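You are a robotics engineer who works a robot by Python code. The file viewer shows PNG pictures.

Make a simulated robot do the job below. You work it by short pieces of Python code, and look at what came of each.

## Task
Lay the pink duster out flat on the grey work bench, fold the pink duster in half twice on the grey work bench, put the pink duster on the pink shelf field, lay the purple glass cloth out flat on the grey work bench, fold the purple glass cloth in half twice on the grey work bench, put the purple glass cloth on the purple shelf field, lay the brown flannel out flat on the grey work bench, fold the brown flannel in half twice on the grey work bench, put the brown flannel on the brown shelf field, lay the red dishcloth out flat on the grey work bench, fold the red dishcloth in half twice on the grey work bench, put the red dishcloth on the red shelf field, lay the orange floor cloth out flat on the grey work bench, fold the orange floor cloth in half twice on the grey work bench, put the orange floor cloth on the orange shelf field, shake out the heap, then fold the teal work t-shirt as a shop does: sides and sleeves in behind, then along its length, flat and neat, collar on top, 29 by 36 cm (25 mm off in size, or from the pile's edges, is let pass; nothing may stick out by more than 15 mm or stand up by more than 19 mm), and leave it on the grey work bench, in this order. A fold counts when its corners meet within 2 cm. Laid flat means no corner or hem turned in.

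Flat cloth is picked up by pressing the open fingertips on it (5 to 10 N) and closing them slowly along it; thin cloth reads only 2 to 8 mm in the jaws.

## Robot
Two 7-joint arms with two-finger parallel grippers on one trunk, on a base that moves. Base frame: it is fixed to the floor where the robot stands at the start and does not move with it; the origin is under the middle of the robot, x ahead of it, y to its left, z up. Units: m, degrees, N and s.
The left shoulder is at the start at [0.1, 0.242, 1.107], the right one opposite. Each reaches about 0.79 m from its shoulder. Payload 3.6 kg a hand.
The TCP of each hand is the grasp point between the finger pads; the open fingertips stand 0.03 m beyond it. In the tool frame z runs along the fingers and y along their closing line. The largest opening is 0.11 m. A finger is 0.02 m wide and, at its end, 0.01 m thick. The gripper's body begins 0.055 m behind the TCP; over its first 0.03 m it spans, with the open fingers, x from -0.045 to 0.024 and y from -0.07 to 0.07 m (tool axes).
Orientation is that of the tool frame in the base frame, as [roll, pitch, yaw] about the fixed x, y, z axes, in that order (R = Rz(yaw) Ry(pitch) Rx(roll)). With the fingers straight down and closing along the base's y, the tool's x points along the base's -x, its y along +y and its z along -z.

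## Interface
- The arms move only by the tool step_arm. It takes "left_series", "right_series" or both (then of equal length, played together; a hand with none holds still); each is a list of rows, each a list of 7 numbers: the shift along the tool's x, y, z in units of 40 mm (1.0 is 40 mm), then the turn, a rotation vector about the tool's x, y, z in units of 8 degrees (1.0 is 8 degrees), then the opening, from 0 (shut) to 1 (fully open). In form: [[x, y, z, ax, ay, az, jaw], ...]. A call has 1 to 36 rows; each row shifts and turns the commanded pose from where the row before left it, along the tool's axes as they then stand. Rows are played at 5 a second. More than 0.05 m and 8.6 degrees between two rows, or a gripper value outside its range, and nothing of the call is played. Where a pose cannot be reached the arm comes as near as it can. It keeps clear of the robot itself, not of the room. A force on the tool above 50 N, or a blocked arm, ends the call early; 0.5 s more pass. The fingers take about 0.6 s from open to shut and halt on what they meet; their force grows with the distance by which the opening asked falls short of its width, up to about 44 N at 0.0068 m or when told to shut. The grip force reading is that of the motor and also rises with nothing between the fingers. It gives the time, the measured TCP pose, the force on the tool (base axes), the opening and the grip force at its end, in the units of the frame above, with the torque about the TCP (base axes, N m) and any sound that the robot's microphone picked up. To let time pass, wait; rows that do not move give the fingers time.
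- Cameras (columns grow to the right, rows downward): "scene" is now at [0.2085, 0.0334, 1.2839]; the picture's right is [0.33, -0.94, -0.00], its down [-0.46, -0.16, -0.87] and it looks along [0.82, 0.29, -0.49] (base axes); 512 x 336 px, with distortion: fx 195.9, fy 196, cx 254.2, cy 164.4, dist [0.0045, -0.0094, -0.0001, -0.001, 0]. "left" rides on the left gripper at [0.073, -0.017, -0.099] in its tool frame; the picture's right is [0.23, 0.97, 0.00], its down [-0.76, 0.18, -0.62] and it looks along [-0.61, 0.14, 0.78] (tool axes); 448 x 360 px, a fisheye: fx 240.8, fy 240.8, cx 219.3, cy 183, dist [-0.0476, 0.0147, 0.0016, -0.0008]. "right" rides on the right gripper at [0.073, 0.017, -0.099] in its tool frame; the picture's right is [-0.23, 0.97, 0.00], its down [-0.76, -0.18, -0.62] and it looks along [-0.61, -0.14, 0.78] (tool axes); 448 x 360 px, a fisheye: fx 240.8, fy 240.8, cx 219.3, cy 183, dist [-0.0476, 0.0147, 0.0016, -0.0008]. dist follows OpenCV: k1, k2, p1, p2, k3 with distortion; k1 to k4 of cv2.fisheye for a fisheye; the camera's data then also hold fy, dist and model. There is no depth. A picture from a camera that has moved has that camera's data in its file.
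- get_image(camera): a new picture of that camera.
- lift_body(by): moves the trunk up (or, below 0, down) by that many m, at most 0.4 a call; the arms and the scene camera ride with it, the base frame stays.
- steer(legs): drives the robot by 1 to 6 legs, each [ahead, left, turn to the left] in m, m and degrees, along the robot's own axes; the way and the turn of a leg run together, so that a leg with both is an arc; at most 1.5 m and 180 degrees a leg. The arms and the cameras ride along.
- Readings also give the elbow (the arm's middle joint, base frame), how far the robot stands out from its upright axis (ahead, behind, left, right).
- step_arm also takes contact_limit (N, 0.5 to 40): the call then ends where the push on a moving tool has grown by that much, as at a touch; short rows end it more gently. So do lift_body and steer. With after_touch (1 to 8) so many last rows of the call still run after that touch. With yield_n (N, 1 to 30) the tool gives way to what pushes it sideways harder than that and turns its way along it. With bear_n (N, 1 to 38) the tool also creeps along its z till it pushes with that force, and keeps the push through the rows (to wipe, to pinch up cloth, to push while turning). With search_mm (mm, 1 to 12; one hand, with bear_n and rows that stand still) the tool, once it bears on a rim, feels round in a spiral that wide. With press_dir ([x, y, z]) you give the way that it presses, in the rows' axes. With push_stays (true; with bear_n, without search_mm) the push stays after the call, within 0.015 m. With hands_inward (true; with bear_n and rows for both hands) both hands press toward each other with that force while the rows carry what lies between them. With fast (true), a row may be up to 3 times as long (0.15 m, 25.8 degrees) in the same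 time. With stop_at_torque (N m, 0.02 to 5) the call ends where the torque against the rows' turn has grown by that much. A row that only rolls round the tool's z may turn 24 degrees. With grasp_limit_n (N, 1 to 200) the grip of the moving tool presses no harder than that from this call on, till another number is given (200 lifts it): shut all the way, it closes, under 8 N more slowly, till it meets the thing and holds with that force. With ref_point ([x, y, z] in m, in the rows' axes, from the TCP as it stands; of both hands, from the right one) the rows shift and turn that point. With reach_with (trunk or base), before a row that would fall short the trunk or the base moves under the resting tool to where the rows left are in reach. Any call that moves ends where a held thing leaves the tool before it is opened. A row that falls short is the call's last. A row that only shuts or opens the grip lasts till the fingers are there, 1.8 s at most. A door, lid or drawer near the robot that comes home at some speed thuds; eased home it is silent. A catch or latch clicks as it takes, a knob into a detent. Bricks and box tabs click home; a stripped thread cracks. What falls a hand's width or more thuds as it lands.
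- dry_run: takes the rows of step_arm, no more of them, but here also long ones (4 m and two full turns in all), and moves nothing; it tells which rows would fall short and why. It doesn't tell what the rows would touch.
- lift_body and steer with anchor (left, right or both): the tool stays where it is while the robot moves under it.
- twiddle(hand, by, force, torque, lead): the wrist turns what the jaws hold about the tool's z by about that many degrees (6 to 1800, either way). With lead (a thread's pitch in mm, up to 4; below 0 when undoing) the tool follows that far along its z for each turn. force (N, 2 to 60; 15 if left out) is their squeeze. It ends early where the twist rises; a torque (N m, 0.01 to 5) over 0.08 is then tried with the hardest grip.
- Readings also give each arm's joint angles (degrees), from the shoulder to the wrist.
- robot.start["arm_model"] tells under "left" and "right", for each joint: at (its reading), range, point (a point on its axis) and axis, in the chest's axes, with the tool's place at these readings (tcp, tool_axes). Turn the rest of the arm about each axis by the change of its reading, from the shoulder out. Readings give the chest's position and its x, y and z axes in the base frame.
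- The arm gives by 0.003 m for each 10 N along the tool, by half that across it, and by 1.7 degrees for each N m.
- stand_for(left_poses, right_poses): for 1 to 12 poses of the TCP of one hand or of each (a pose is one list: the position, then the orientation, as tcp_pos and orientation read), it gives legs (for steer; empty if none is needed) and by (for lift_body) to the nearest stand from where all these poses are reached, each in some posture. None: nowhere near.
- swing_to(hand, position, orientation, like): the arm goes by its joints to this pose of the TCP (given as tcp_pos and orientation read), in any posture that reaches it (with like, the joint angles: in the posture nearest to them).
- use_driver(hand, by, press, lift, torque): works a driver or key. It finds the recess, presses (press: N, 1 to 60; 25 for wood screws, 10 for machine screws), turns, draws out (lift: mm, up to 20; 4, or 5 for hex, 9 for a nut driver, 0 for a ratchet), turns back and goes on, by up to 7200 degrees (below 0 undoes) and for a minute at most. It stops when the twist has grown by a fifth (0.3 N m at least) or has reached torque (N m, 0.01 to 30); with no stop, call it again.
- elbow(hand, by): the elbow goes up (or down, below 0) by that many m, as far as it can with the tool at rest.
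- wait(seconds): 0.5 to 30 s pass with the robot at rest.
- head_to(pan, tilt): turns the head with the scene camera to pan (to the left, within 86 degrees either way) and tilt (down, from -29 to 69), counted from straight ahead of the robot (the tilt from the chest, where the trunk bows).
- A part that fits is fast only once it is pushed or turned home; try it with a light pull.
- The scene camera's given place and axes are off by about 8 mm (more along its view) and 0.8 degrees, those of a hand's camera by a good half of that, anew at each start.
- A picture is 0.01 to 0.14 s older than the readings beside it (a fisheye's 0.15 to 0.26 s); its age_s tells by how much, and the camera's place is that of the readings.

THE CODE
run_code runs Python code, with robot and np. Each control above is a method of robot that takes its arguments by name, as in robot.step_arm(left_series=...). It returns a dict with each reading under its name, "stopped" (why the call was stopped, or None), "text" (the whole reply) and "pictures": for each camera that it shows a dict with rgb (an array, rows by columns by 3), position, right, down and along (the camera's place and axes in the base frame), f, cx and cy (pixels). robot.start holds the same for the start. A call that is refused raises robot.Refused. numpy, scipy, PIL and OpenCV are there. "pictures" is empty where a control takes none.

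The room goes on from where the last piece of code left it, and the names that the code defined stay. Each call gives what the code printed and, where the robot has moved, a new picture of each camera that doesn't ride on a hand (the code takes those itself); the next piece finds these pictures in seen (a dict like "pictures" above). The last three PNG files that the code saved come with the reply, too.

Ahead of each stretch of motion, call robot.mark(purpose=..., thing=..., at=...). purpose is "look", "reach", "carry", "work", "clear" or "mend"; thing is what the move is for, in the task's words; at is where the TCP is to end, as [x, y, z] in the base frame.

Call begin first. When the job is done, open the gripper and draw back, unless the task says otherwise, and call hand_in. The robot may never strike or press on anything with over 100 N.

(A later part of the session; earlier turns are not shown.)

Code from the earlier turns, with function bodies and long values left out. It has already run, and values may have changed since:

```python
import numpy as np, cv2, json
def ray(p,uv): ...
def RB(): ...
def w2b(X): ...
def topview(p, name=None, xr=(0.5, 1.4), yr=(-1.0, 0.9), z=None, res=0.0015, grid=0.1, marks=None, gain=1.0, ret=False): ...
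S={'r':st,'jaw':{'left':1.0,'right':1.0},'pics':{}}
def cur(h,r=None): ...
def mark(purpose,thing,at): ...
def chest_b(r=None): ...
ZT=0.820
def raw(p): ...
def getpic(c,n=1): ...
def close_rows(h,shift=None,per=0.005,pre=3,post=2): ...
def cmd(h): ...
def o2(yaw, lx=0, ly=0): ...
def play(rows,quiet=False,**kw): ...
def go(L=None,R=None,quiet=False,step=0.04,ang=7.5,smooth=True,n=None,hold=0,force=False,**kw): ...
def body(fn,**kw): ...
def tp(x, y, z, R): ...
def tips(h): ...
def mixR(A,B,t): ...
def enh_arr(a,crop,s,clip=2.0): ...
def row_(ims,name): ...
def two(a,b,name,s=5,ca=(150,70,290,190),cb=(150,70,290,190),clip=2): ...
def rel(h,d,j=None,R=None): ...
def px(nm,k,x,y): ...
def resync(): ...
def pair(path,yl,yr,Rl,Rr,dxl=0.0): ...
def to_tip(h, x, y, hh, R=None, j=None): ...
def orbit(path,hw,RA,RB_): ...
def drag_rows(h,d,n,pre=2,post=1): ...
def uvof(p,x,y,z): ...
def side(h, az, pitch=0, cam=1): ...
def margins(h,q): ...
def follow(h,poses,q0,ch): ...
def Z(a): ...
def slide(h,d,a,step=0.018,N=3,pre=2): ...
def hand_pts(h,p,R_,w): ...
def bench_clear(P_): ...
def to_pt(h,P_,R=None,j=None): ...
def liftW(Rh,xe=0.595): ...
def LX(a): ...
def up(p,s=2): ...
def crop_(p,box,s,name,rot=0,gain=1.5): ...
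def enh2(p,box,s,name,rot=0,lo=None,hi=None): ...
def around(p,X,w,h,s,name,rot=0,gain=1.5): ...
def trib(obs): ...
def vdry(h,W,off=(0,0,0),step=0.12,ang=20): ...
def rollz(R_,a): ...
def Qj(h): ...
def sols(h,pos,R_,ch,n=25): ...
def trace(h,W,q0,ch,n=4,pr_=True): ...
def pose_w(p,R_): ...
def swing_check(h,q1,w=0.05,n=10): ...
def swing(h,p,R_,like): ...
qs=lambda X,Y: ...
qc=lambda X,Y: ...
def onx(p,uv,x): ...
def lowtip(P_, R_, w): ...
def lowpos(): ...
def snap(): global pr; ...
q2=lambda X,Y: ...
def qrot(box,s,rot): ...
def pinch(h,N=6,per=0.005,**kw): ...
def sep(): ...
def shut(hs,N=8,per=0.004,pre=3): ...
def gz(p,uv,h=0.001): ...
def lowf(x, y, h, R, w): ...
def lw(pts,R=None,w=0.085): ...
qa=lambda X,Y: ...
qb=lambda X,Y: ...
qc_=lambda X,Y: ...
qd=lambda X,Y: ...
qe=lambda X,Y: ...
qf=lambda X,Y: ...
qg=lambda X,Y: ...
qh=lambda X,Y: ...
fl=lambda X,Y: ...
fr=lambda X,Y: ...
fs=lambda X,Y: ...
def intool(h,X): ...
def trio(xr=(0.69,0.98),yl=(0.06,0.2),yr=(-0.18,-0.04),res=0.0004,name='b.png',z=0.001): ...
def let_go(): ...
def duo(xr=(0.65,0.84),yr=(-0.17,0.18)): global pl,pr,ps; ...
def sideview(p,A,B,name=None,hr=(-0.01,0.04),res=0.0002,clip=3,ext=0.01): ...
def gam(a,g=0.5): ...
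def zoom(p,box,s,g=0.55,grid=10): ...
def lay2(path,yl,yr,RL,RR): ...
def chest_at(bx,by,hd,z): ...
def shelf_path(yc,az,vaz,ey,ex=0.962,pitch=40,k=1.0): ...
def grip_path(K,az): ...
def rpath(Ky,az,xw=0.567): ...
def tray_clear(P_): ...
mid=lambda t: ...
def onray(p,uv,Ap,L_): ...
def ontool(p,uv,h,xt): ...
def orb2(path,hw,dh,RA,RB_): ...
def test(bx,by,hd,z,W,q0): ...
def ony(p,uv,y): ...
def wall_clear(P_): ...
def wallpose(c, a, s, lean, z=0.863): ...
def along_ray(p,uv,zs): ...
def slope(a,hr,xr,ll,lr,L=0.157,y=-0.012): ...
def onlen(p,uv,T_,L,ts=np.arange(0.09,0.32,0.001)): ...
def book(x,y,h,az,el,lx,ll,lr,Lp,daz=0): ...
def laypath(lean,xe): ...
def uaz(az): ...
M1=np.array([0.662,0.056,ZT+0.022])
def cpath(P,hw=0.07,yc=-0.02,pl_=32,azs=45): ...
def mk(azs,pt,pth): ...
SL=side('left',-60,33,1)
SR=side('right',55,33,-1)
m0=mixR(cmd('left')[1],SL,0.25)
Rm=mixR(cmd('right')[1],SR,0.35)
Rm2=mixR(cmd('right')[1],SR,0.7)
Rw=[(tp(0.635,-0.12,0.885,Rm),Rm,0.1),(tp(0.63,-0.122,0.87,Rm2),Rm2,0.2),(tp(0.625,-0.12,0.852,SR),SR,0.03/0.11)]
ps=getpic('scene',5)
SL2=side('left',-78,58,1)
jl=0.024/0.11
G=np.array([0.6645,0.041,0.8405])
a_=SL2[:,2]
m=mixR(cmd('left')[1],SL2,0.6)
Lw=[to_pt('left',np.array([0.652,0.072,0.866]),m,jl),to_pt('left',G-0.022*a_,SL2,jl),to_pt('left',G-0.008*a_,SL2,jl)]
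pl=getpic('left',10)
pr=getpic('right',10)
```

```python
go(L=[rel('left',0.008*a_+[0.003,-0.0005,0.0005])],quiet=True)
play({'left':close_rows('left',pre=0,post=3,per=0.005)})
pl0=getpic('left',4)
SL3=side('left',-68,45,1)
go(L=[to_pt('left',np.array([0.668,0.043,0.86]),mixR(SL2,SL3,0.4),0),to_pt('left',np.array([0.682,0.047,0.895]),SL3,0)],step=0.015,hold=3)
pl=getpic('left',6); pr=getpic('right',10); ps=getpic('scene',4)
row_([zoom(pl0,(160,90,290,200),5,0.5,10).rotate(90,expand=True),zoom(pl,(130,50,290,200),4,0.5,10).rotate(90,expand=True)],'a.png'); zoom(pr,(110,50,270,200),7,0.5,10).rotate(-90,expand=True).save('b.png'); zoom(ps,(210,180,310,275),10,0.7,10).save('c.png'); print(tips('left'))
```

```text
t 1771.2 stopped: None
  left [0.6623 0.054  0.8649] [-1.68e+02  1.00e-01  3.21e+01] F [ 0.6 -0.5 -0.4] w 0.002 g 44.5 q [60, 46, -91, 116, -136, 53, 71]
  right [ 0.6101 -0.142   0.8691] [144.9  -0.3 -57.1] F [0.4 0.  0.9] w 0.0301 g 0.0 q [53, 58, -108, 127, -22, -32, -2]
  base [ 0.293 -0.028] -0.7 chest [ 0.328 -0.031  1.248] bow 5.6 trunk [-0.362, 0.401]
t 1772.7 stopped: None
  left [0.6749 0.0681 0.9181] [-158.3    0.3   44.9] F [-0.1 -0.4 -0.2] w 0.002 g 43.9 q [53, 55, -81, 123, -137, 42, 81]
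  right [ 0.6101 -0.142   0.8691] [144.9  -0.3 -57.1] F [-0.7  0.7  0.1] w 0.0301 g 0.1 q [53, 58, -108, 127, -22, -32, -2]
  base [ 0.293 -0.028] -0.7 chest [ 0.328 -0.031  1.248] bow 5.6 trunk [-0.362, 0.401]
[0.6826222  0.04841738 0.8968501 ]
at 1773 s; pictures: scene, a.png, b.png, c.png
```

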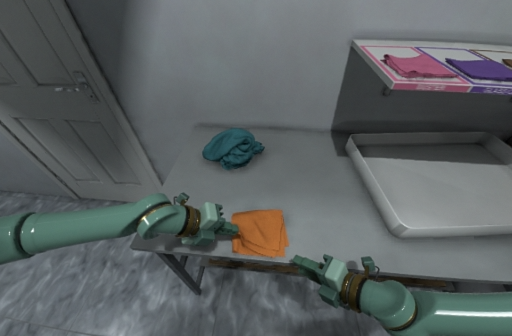

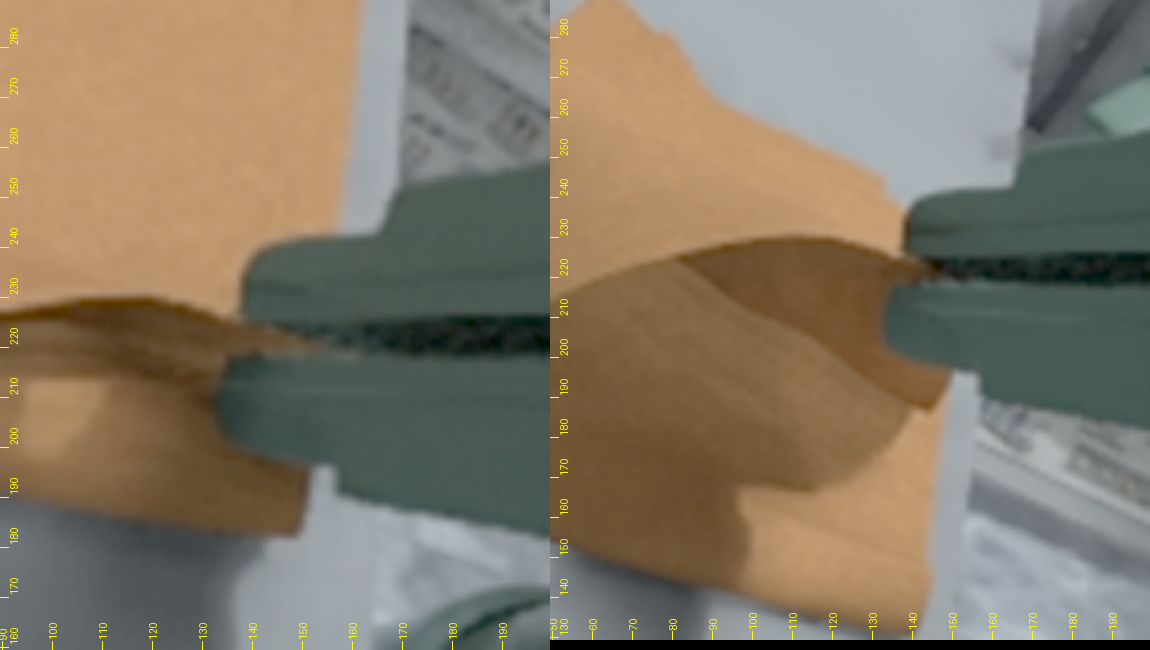

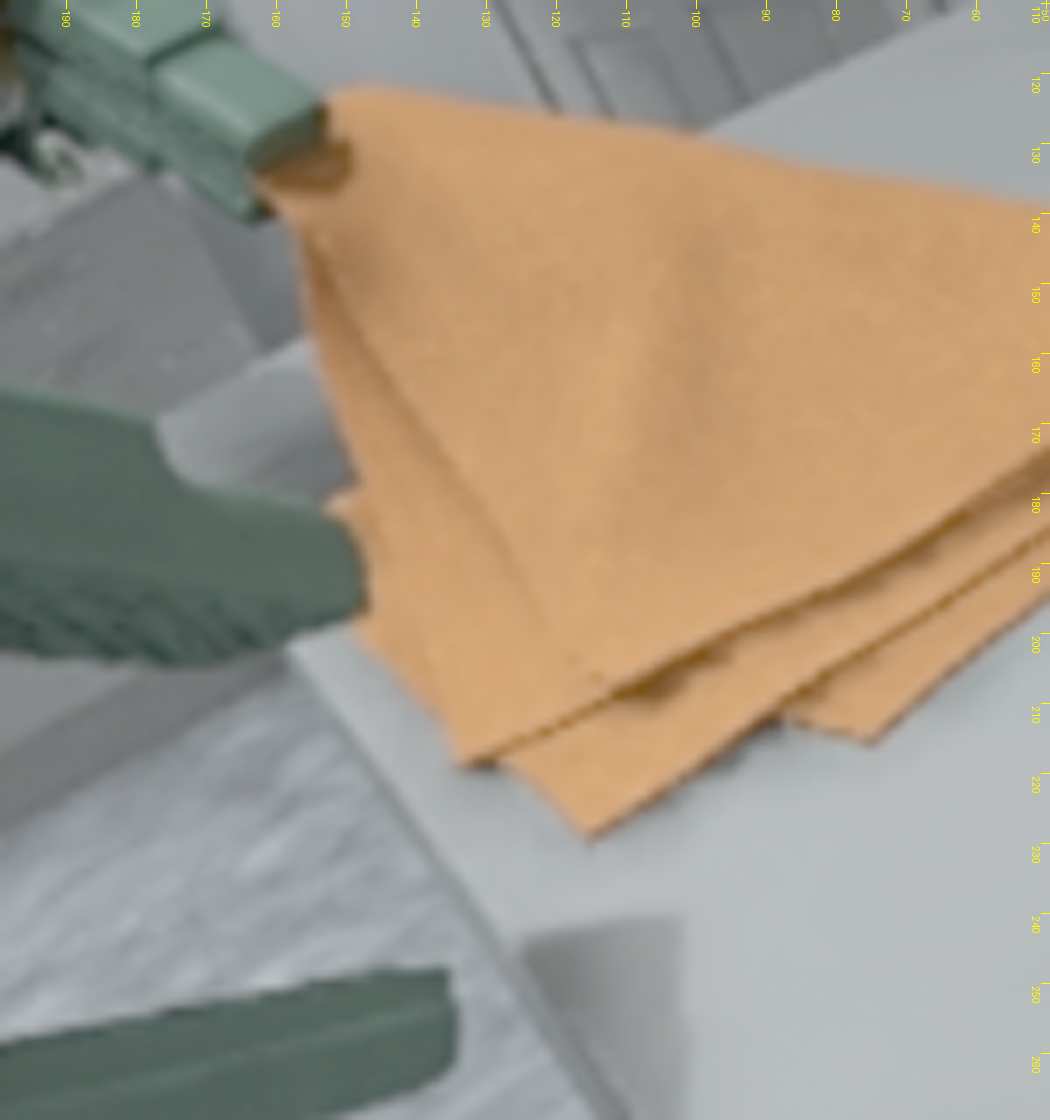

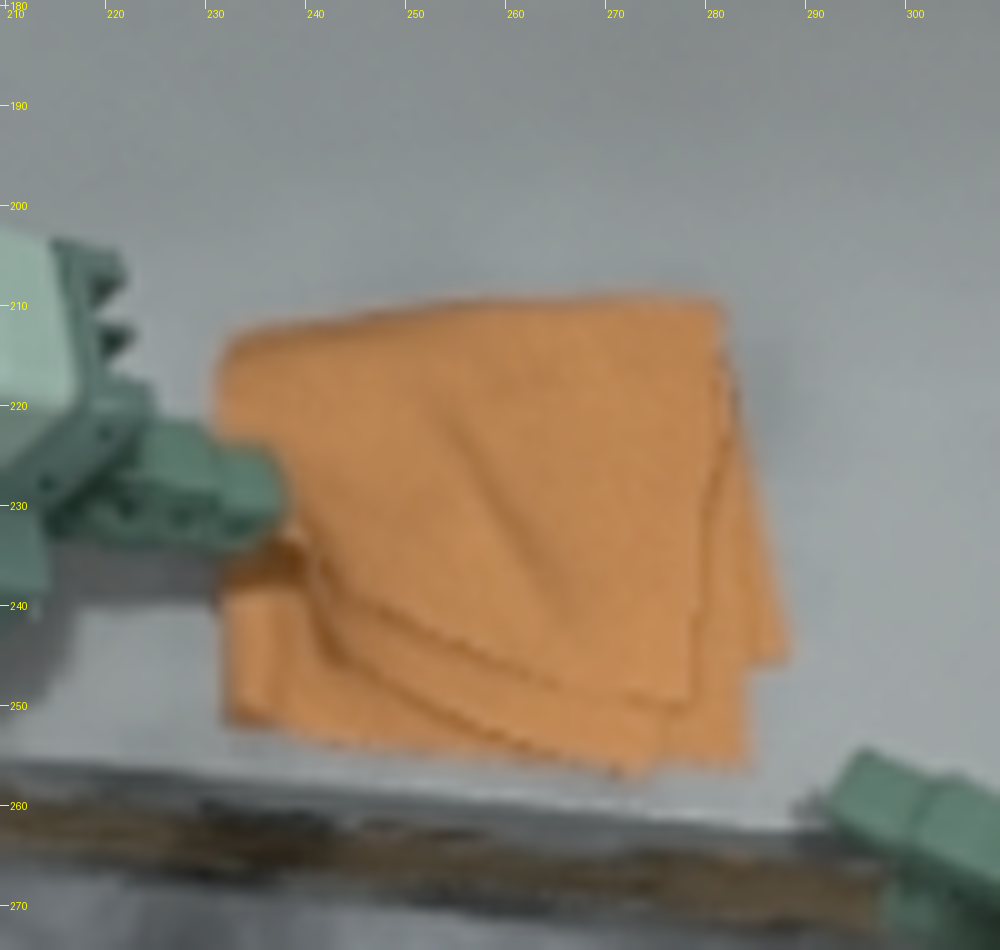

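```python
HL=o2(270,0,-52); HR=o2(90,0,68); RL0=cmd('left')[1]; RR0=cmd('right')[1]
Lw=[(tp(x,y,ZT+h,mixR(RL0,HL,t)),mixR(RL0,HL,t),0) for x,y,h,t in[(0.71,0.045,0.14,0.35),(0.72,0.04,0.23,0.7),(0.71,0.04,0.31,0.95),(0.70,0.04,0.335,1)]]
Rw=[(tp(x,y,ZT+h,mixR(RR0,HR,t)),mixR(RR0,HR,t),j) for x,y,h,t,j in[(0.63,-0.135,0.07,0.1,0.35),(0.65,-0.15,0.13,0.45,0.45),(0.68,-0.15,0.19,0.85,0.5),(0.695,-0.145,0.215,1,0.5)]]
mark('mend','orange floor cloth',Lw[-1][0])
go(L=Lw,R=Rw,step=0.03,hold=5)
pl=getpic('left',4); pr=getpic('right',6); ps=getpic('scene',4)
zoom(pl,(60,0,400,260),3,0.5,20).save('a.png'); zoom(pr,(60,0,400,300),3,0.5,20).rotate(180).save('b.png'); zoom(ps,(180,70,330,250),6,0.7,10).save('c.png'); print(tips('left'),tips('right'))
```

```text
t 1776.6 stopped: None
  left [0.7002 0.0631 1.1755] [-90.2  52.4   0.3] F [-0.1 -0.  -0.3] w 0.002 g 43.8 q [76, 53, -57, 120, -90, 74, 132]
  right [ 0.6944 -0.1733  1.0479] [91.  68.3 -0.6] F [-0.  -0.6  0. ] w 0.0552 g 0.1 q [115, 55, -141, 113, 0, 40, 47]
  base [ 0.293 -0.028] -0.7 chest [ 0.33  -0.029  1.247] bow 5.7 trunk [-0.362, 0.401]
[0.7002708  0.03937788 1.1571959 ] [ 0.69421681 -0.14539065  1.03680821]
at 1779 s; pictures: scene, a.png, b.png, c.png
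```

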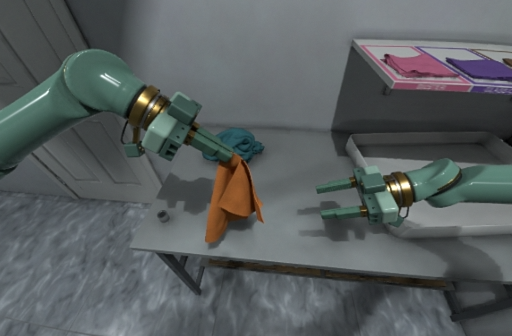

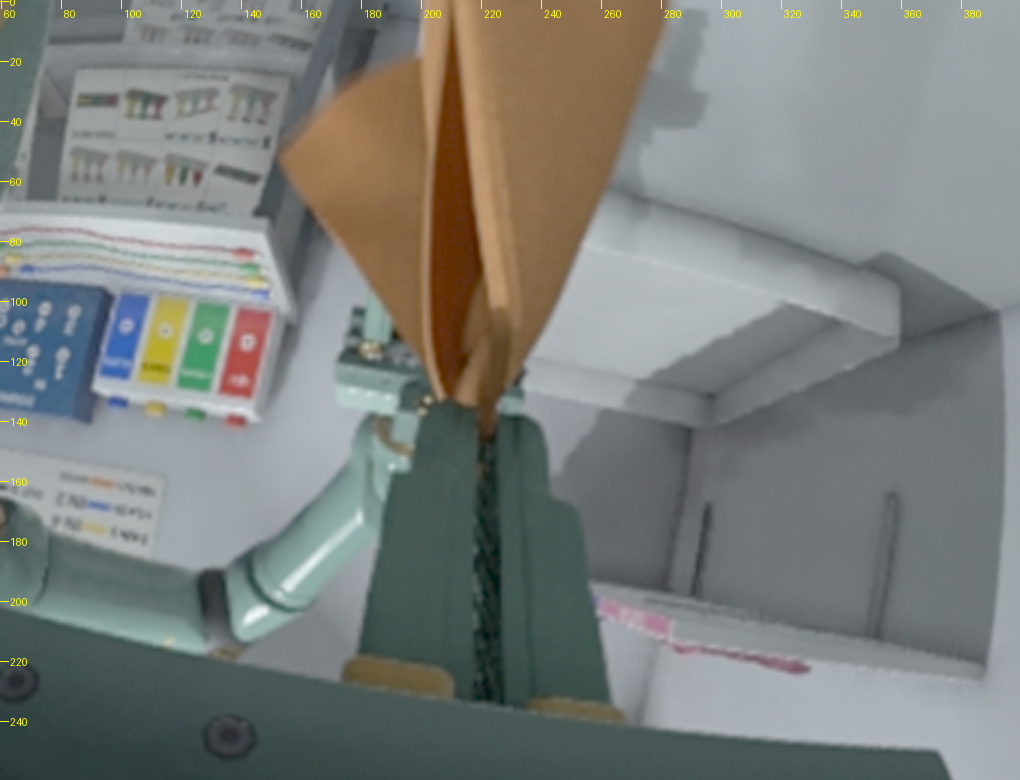

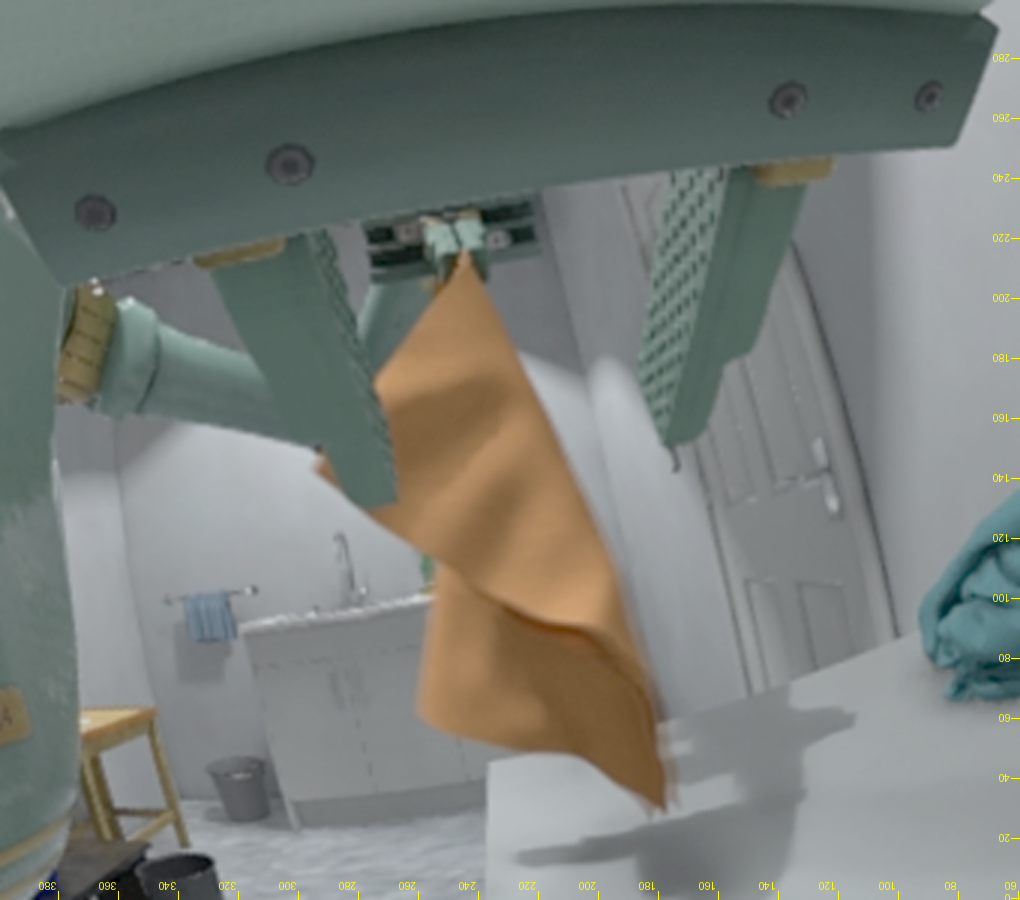

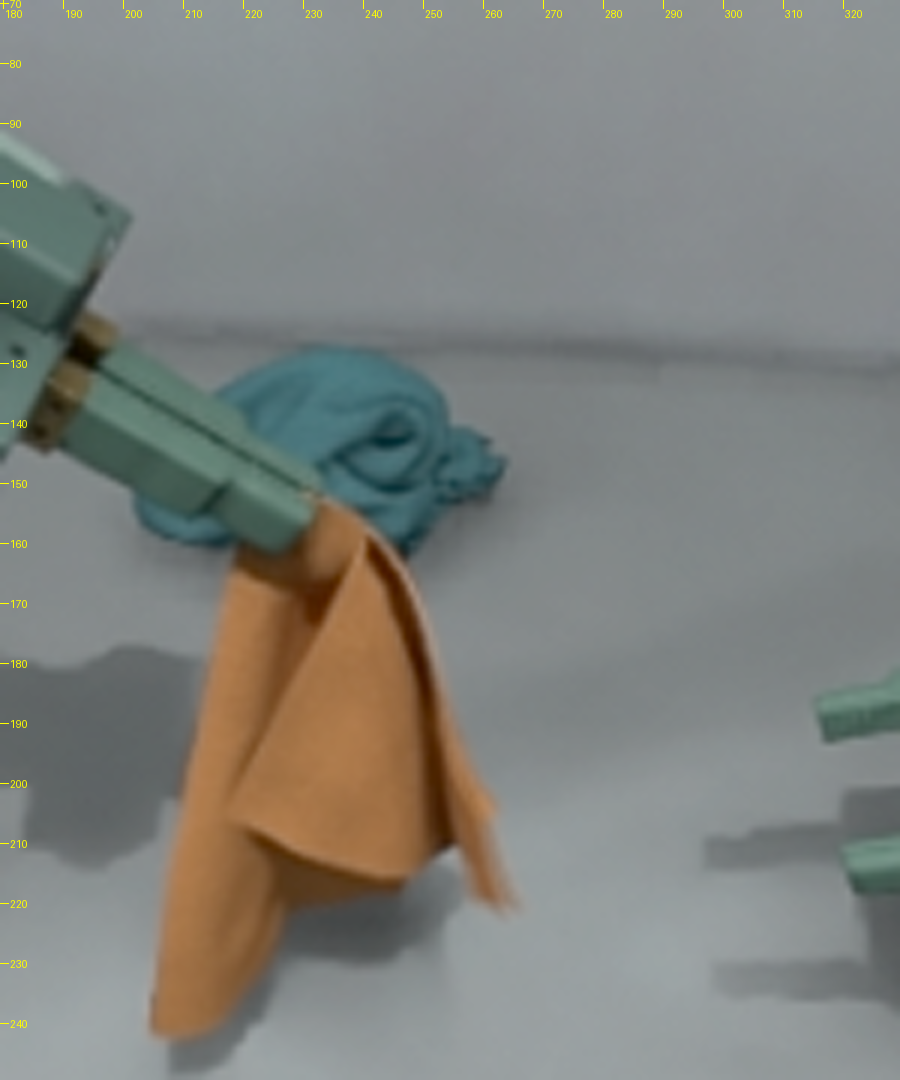

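```python
body('wait',seconds=1.0)
pl=getpic('left',8); pr=getpic('right',8); ps=getpic('scene',8)
zoom(pl,(135,0,235,145),7,0.5,10).save('a.png'); zoom(pr,(200,80,310,220),7,0.5,10).rotate(180).save('b.png'); zoom(ps,(200,145,275,250),10,0.6,10).save('c.png')
print(trib([(pl,(153,52)),(pr,(294,143)),(ps,(218,206.5))]))
print(trib([(pr,(179,30)),(ps,(262,221))]), trib([(pr,(260,62)),(ps,(206,242))]))
```

```text
(array([0.6277, 0.0471, 1.0862]), array([32.3, 17.7,  7.4]))
(array([ 0.7208, -0.0216,  0.8941]), array([4.2, 1.9])) (array([0.6268, 0.1098, 0.9334]), array([0.6, 0.5]))
at 1780 s; pictures: scene, a.png, b.png, c.png
```

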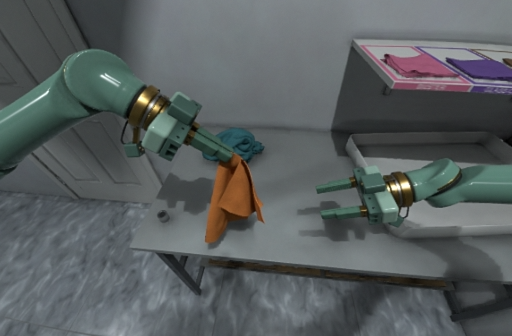

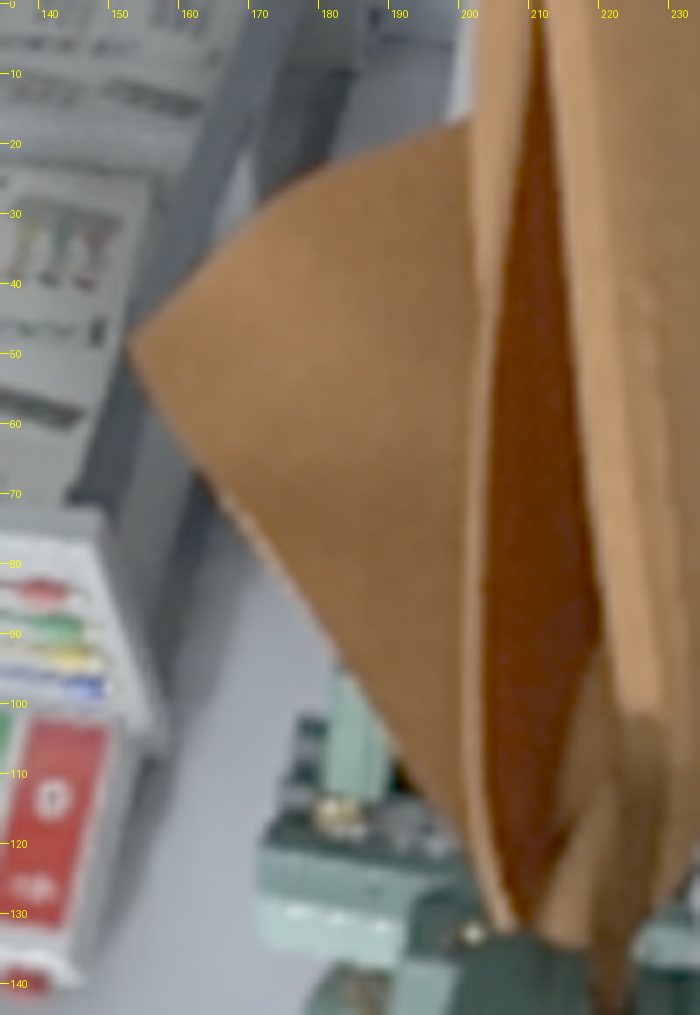

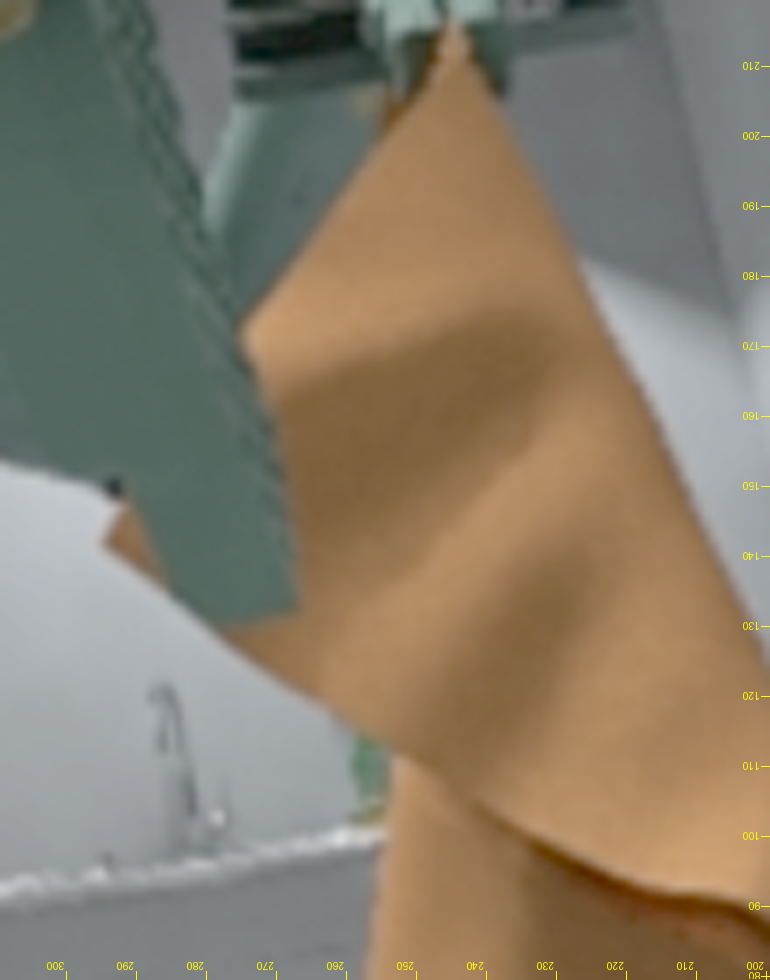

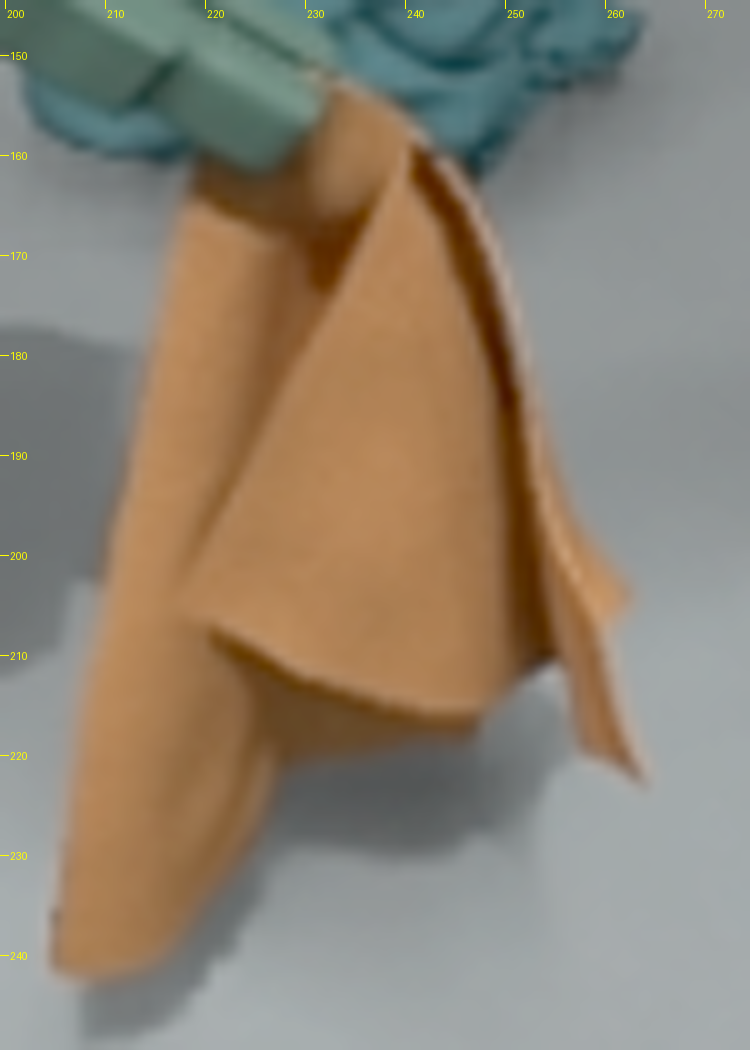

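```python
print(trib([(pl,(153,49)),(ps,(218,205.5))]))
print(trib([(pr,(294.5,142)),(ps,(264,223))]))
print(trib([(pr,(179,30)),(ps,(262.5,204))]))
print(trib([(pr,(274.5,171)),(ps,(250,182))]),trib([(pr,(274.5,171)),(ps,(254,195))]))
zoom(pr,(150,10,310,150),7,0.5,10).rotate(180).save('b.png'); zoom(pl,(0,0,448,200),3,0.5,20).save('a.png')
```

```text
(array([0.6387, 0.054 , 1.0994]), array([16.6,  6.3]))
(array([ 0.6225, -0.0266,  1.0555]), array([0., 0.]))
(array([ 0.7403, -0.0225,  0.908 ]), array([15.5,  6.6]))
(array([0.6601, 0.0054, 1.1045]), array([12.7,  8.8])) (array([ 0.6525, -0.0046,  1.094 ]), array([4. , 2.7]))
at 1780 s; pictures: b.png, a.png
```

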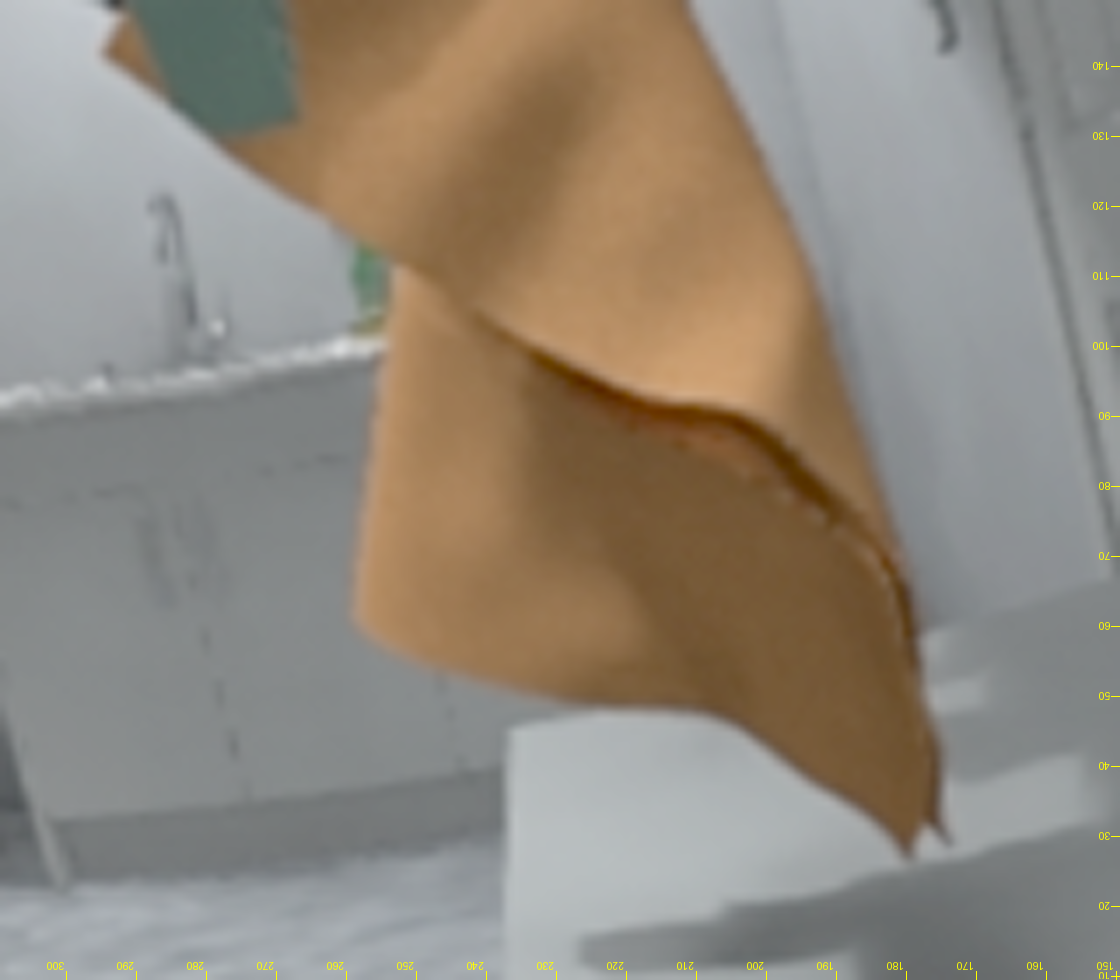

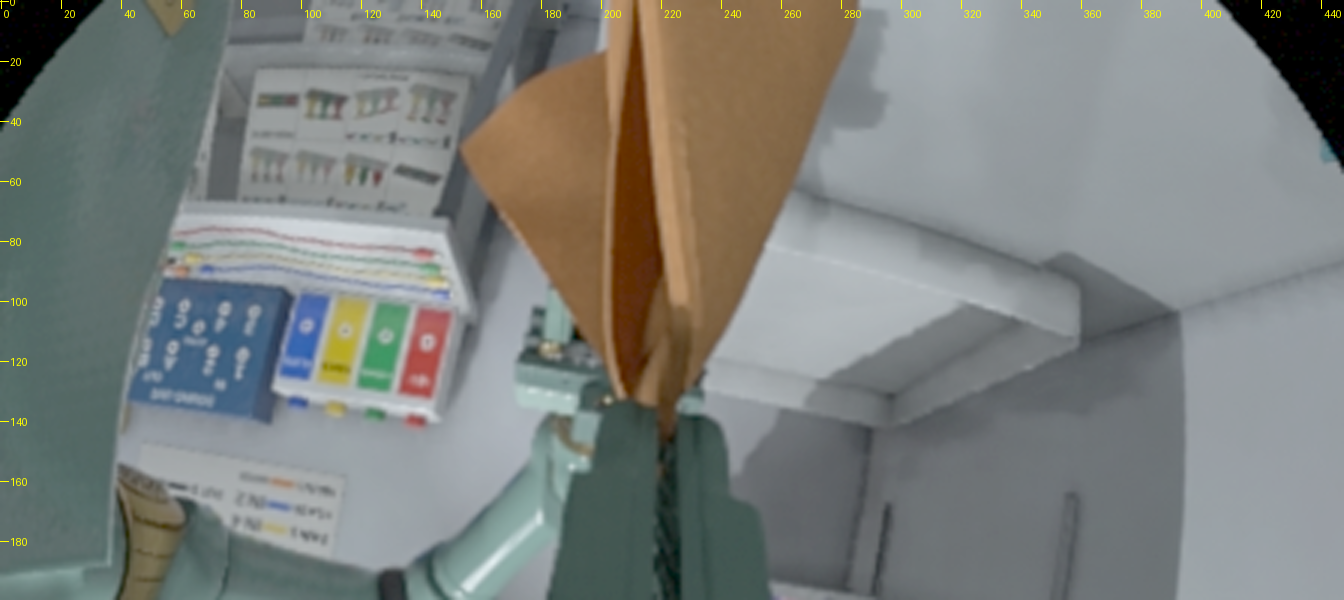

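```python
c0=w2b(pr['position'])
for uv in[(179.5,27),(174,29)]:
    d=RB().T@ray(pr,np.array([uv],float))[0]; d/=np.linalg.norm(d)
    for t in(0.22,0.25,0.28,0.31,0.34):
        X=c0+t*d; print(uv,X.round(3),round(np.linalg.norm(X-tips('left')),3),uvof(ps,*X).round(0))
def camup(az,pitch=0):
    z=np.array([np.cos(np.radians(az))*np.cos(np.radians(pitch)),np.sin(np.radians(az))*np.cos(np.radians(pitch)),-np.sin(np.radians(pitch))])
    x=np.array([0,0,1.0])-z[2]*z; x/=np.linalg.norm(x); return np.stack([x,np.cross(z,x),z],1)
for a in(-30,-45):
    Rn=Z(a)@HL; print(a,vdry('left',[(tp(0.70,0.04,1.26,Rn),Rn,0)]))
for az,pt in[(90,0),(90,-15),(100,0),(80,-15)]:
    Ru=camup(az,pt); Rs_=side('right',80,10,-1)
    W=[(tp(0.70,-0.14,1.02,Rs_),Rs_,0.5),(tp(0.70,-0.08,1.0,Ru),Ru,0.5),(tp(0.70,0.0,1.0,Ru),Ru,0.5)]
    print(az,pt,vdry('right',W)); _=trace('right',[cur('right')+(0,)]+W,S['r']['right_joint angles'],chest_b())
```

```text
(179.5, 27) [ 0.712 -0.094  0.925] 0.269 [289. 218.]
(179.5, 27) [ 0.716 -0.067  0.913] 0.267 [279. 218.]
(179.5, 27) [ 0.721 -0.04   0.901] 0.269 [269. 218.]
(179.5, 27) [ 0.725 -0.013  0.889] 0.274 [259. 218.]
(179.5, 27) [0.73  0.014 0.877] 0.283 [250. 218.]
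(174, 29) [ 0.717 -0.095  0.925] 0.268 [289. 216.]
(174, 29) [ 0.722 -0.068  0.913] 0.267 [279. 216.]
(174, 29) [ 0.727 -0.041  0.902] 0.269 [269. 216.]
(174, 29) [ 0.732 -0.014  0.89 ] 0.274 [259. 216.]
(174, 29) [0.738 0.013 0.878] 0.283 [250. 216.]
-30 every row is in reach
-45 every row is in reach
90 0 every row is in reach
   [ 115   55 -141  113    0   41   47] e 0.000 elbow [ 0.53 -0.52  1.29]
   [  74   66 -101  114   -7   33  -40] e 0.000 elbow [ 0.49 -0.55  1.18]
   [  50   50  -75  100  -28   49 -126] e 0.000 elbow [ 0.51 -0.49  1.09]
   [  52   39  -78  100  -28   37 -120] e 0.000 elbow [ 0.54 -0.45  1.07]
90 -15 every row is in reach
   [ 115   55 -141  113    0   41   47] e 0.000 elbow [ 0.53 -0.52  1.29]
   [  74   66 -101  114   -7   33  -40] e 0.000 elbow [ 0.49 -0.55  1.18]
   [  40   43  -67   90  -24   65 -142] e 0.000 elbow [ 0.49 -0.47  1.05]
   [  41   33  -69   89  -23   54 -139] e 0.000 elbow [ 0.51 -0.42  1.03]
100 0 every row is in reach
   [ 115   55 -141  113    0   41   47] e 0.000 elbow [ 0.53 -0.52  1.29]
   [  74   66 -101  114   -7   33  -40] e 0.000 elbow [ 0.49 -0.55  1.18]
   [  56   46  -79   91  -34   65 -128] e 0.000 elbow [ 0.53 -0.48  1.1 ]
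   [  57   36  -80   90  -33   54 -122] e 0.000 elbow [ 0.56 -0.43  1.08]
80 -15 every row is in reach
   [ 115   55 -141  113    0   41   47] e 0.000 elbow [ 0.53 -0.52  1.29]
   [  74   66 -101  114   -7   33  -40] e 0.000 elbow [ 0.49 -0.55  1.18]
   [  30   45  -60   98  -19   52 -144] e 0.000 elbow [ 0.46 -0.47  1.03]
   [  33   34  -63   97  -19   41 -141] e 0.000 elbow [ 0.48 -0.43  1.01]
at 1780 s; pictures: scene
```

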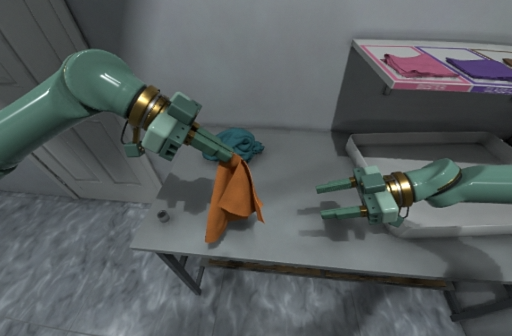

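```python
Rn=Z(-35)@HL; Ru=camup(92,-8); Rs_=side('right',85,8,-1); j=0.045/0.11
Lw=[(tp(0.70,0.04,1.21,Z(-17)@HL),Z(-17)@HL,0),(tp(0.70,0.04,1.26,Rn),Rn,0)]
Rw=[(tp(0.695,-0.13,1.02,Rs_),Rs_,0.45),(tp(0.695,-0.085,0.995,Ru),Ru,j)]
mark('mend','orange floor cloth',tp(0.695,0.0,1.0,Ru))
go(L=Lw,R=Rw,step=0.03,hold=4)
pl=getpic('left',4); pr=getpic('right',8); ps=getpic('scene',6)
zoom(pr,(100,0,340,230),4.5,0.5,20).save('b.png'); zoom(ps,(190,90,330,240),7,0.7,10).save('c.png'); print(tips('left'),tips('right'))
```

```text
t 1786.0 stopped: None
  left [0.713  0.0594 1.2789] [-124.6   52.3   -0.2] F [-0.4  0.  -0.7] w 0.002 g 44.0 q [97, 36, -64, 88, -79, 114, 84]
  right [ 0.6954 -0.1153  0.9927] [ 92.1 -81.9 179.9] F [ 0.4  0.  -1.1] w 0.045 g 0.0 q [42, 46, -68, 93, -29, 62, -134]
  base [ 0.293 -0.028] -0.7 chest [ 0.328 -0.03   1.249] bow 5.6 trunk [-0.362, 0.401]
[0.69942245 0.03987293 1.2605543 ] [ 0.69425964 -0.08561781  0.99692703]
at 1786 s; pictures: scene, b.png, c.png
```

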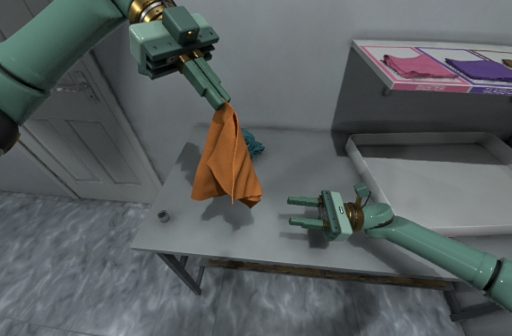

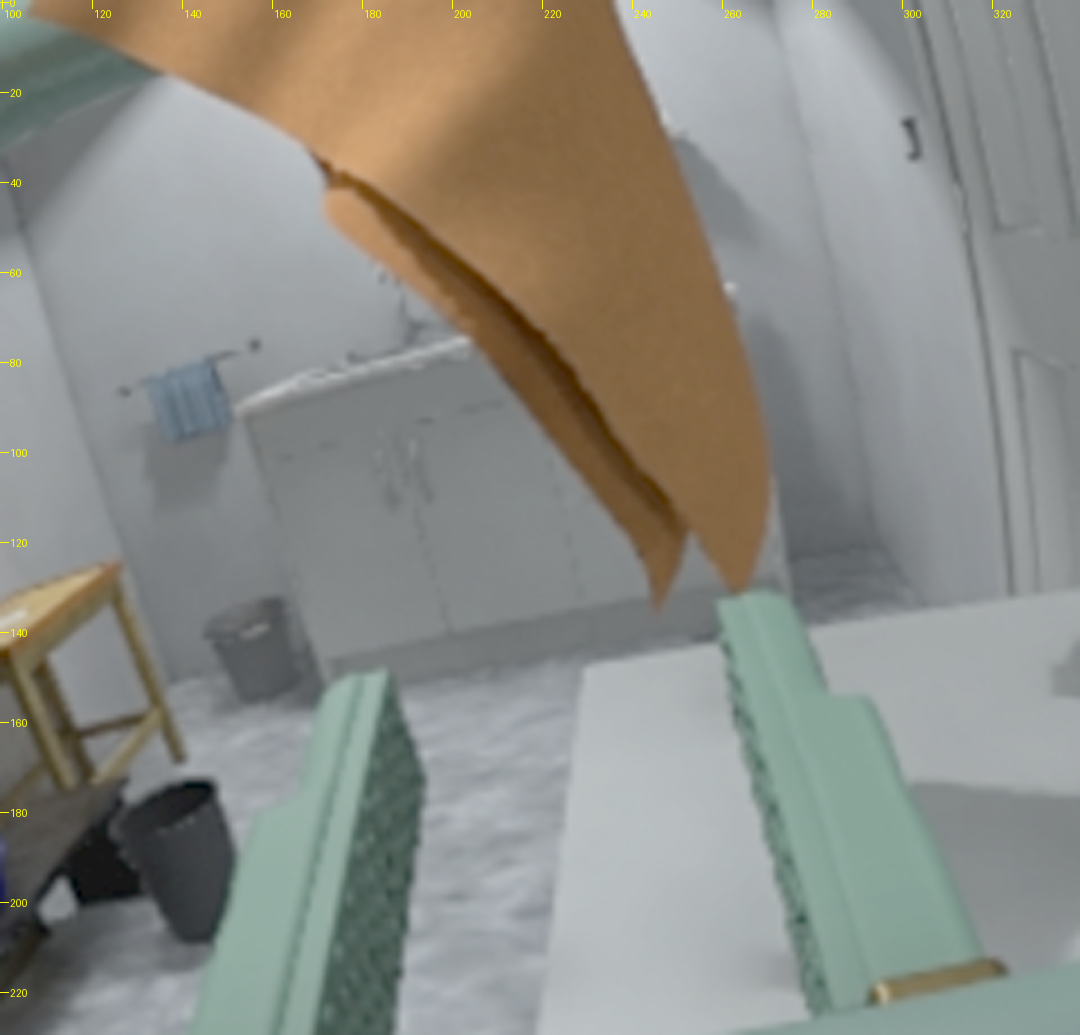

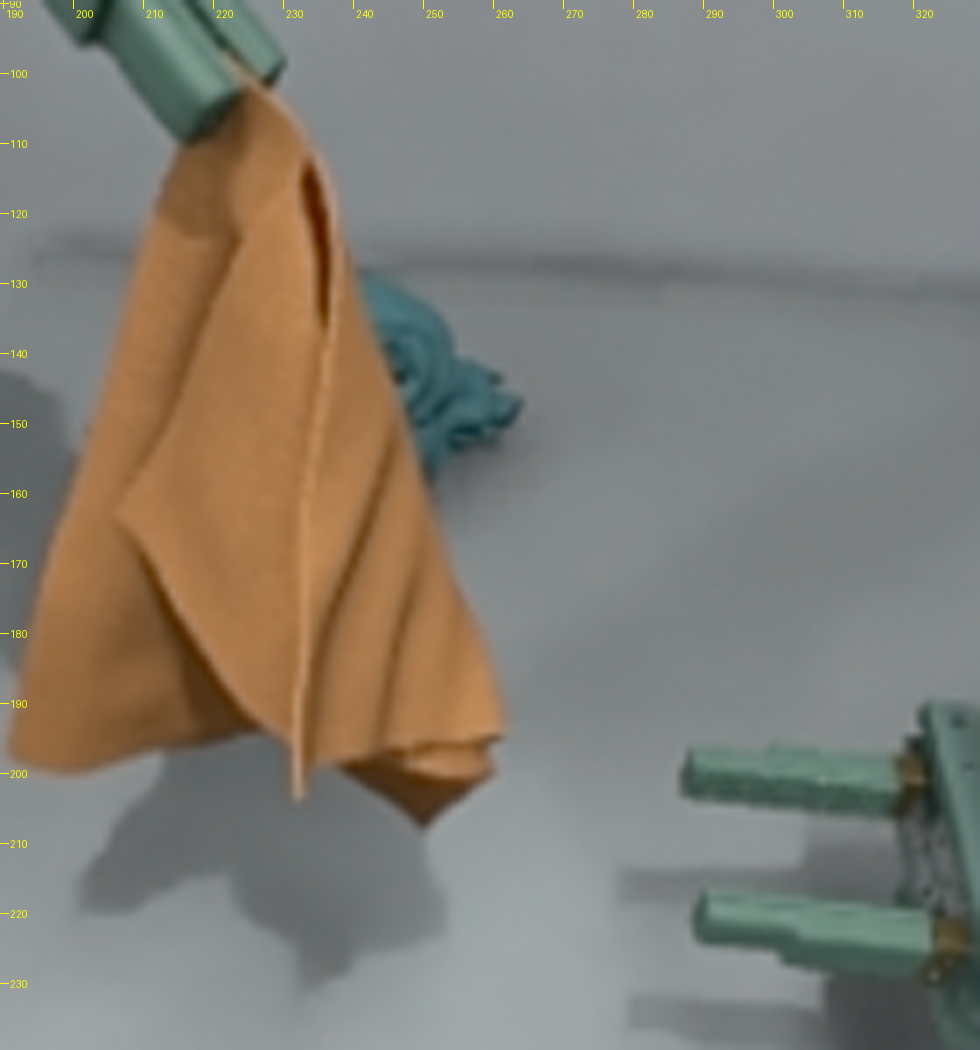

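```python
print(trib([(pr,(245.5,135.3)),(ps,(250,208))]))
prA=pr
go(R=[to_pt('right',np.array([0.708,-0.04,0.999]),Ru,0.04/0.11)],step=0.02,hold=2)
pr=getpic('right',8); ps=getpic('scene',8)
zoom(pr,(140,30,310,200),6,0.5,10).save('b.png'); zoom(ps,(220,170,300,230),12,0.7,10).save('c.png'); print(tips('right'))
```

```text
(array([0.7064, 0.01  , 0.9737]), array([0.6, 0.2]))
t 1787.8 stopped: None
  left [0.7131 0.0595 1.2789] [-124.6   52.3   -0.2] F [ 0.3 -0.3  0.9] w 0.002 g 44.2 q [97, 36, -64, 88, -79, 114, 84]
  right [ 0.7096 -0.0683  0.9935] [  92.5  -81.8 -179.8] F [0.5 0.5 0.1] w 0.0396 g 0.1 q [45, 39, -70, 90, -29, 57, -132]
  base [ 0.293 -0.028] -0.7 chest [ 0.329 -0.029  1.249] bow 5.6 trunk [-0.362, 0.401]
[ 0.70837283 -0.03859001  0.99777884]
at 1788 s; pictures: scene, b.png, c.png
```

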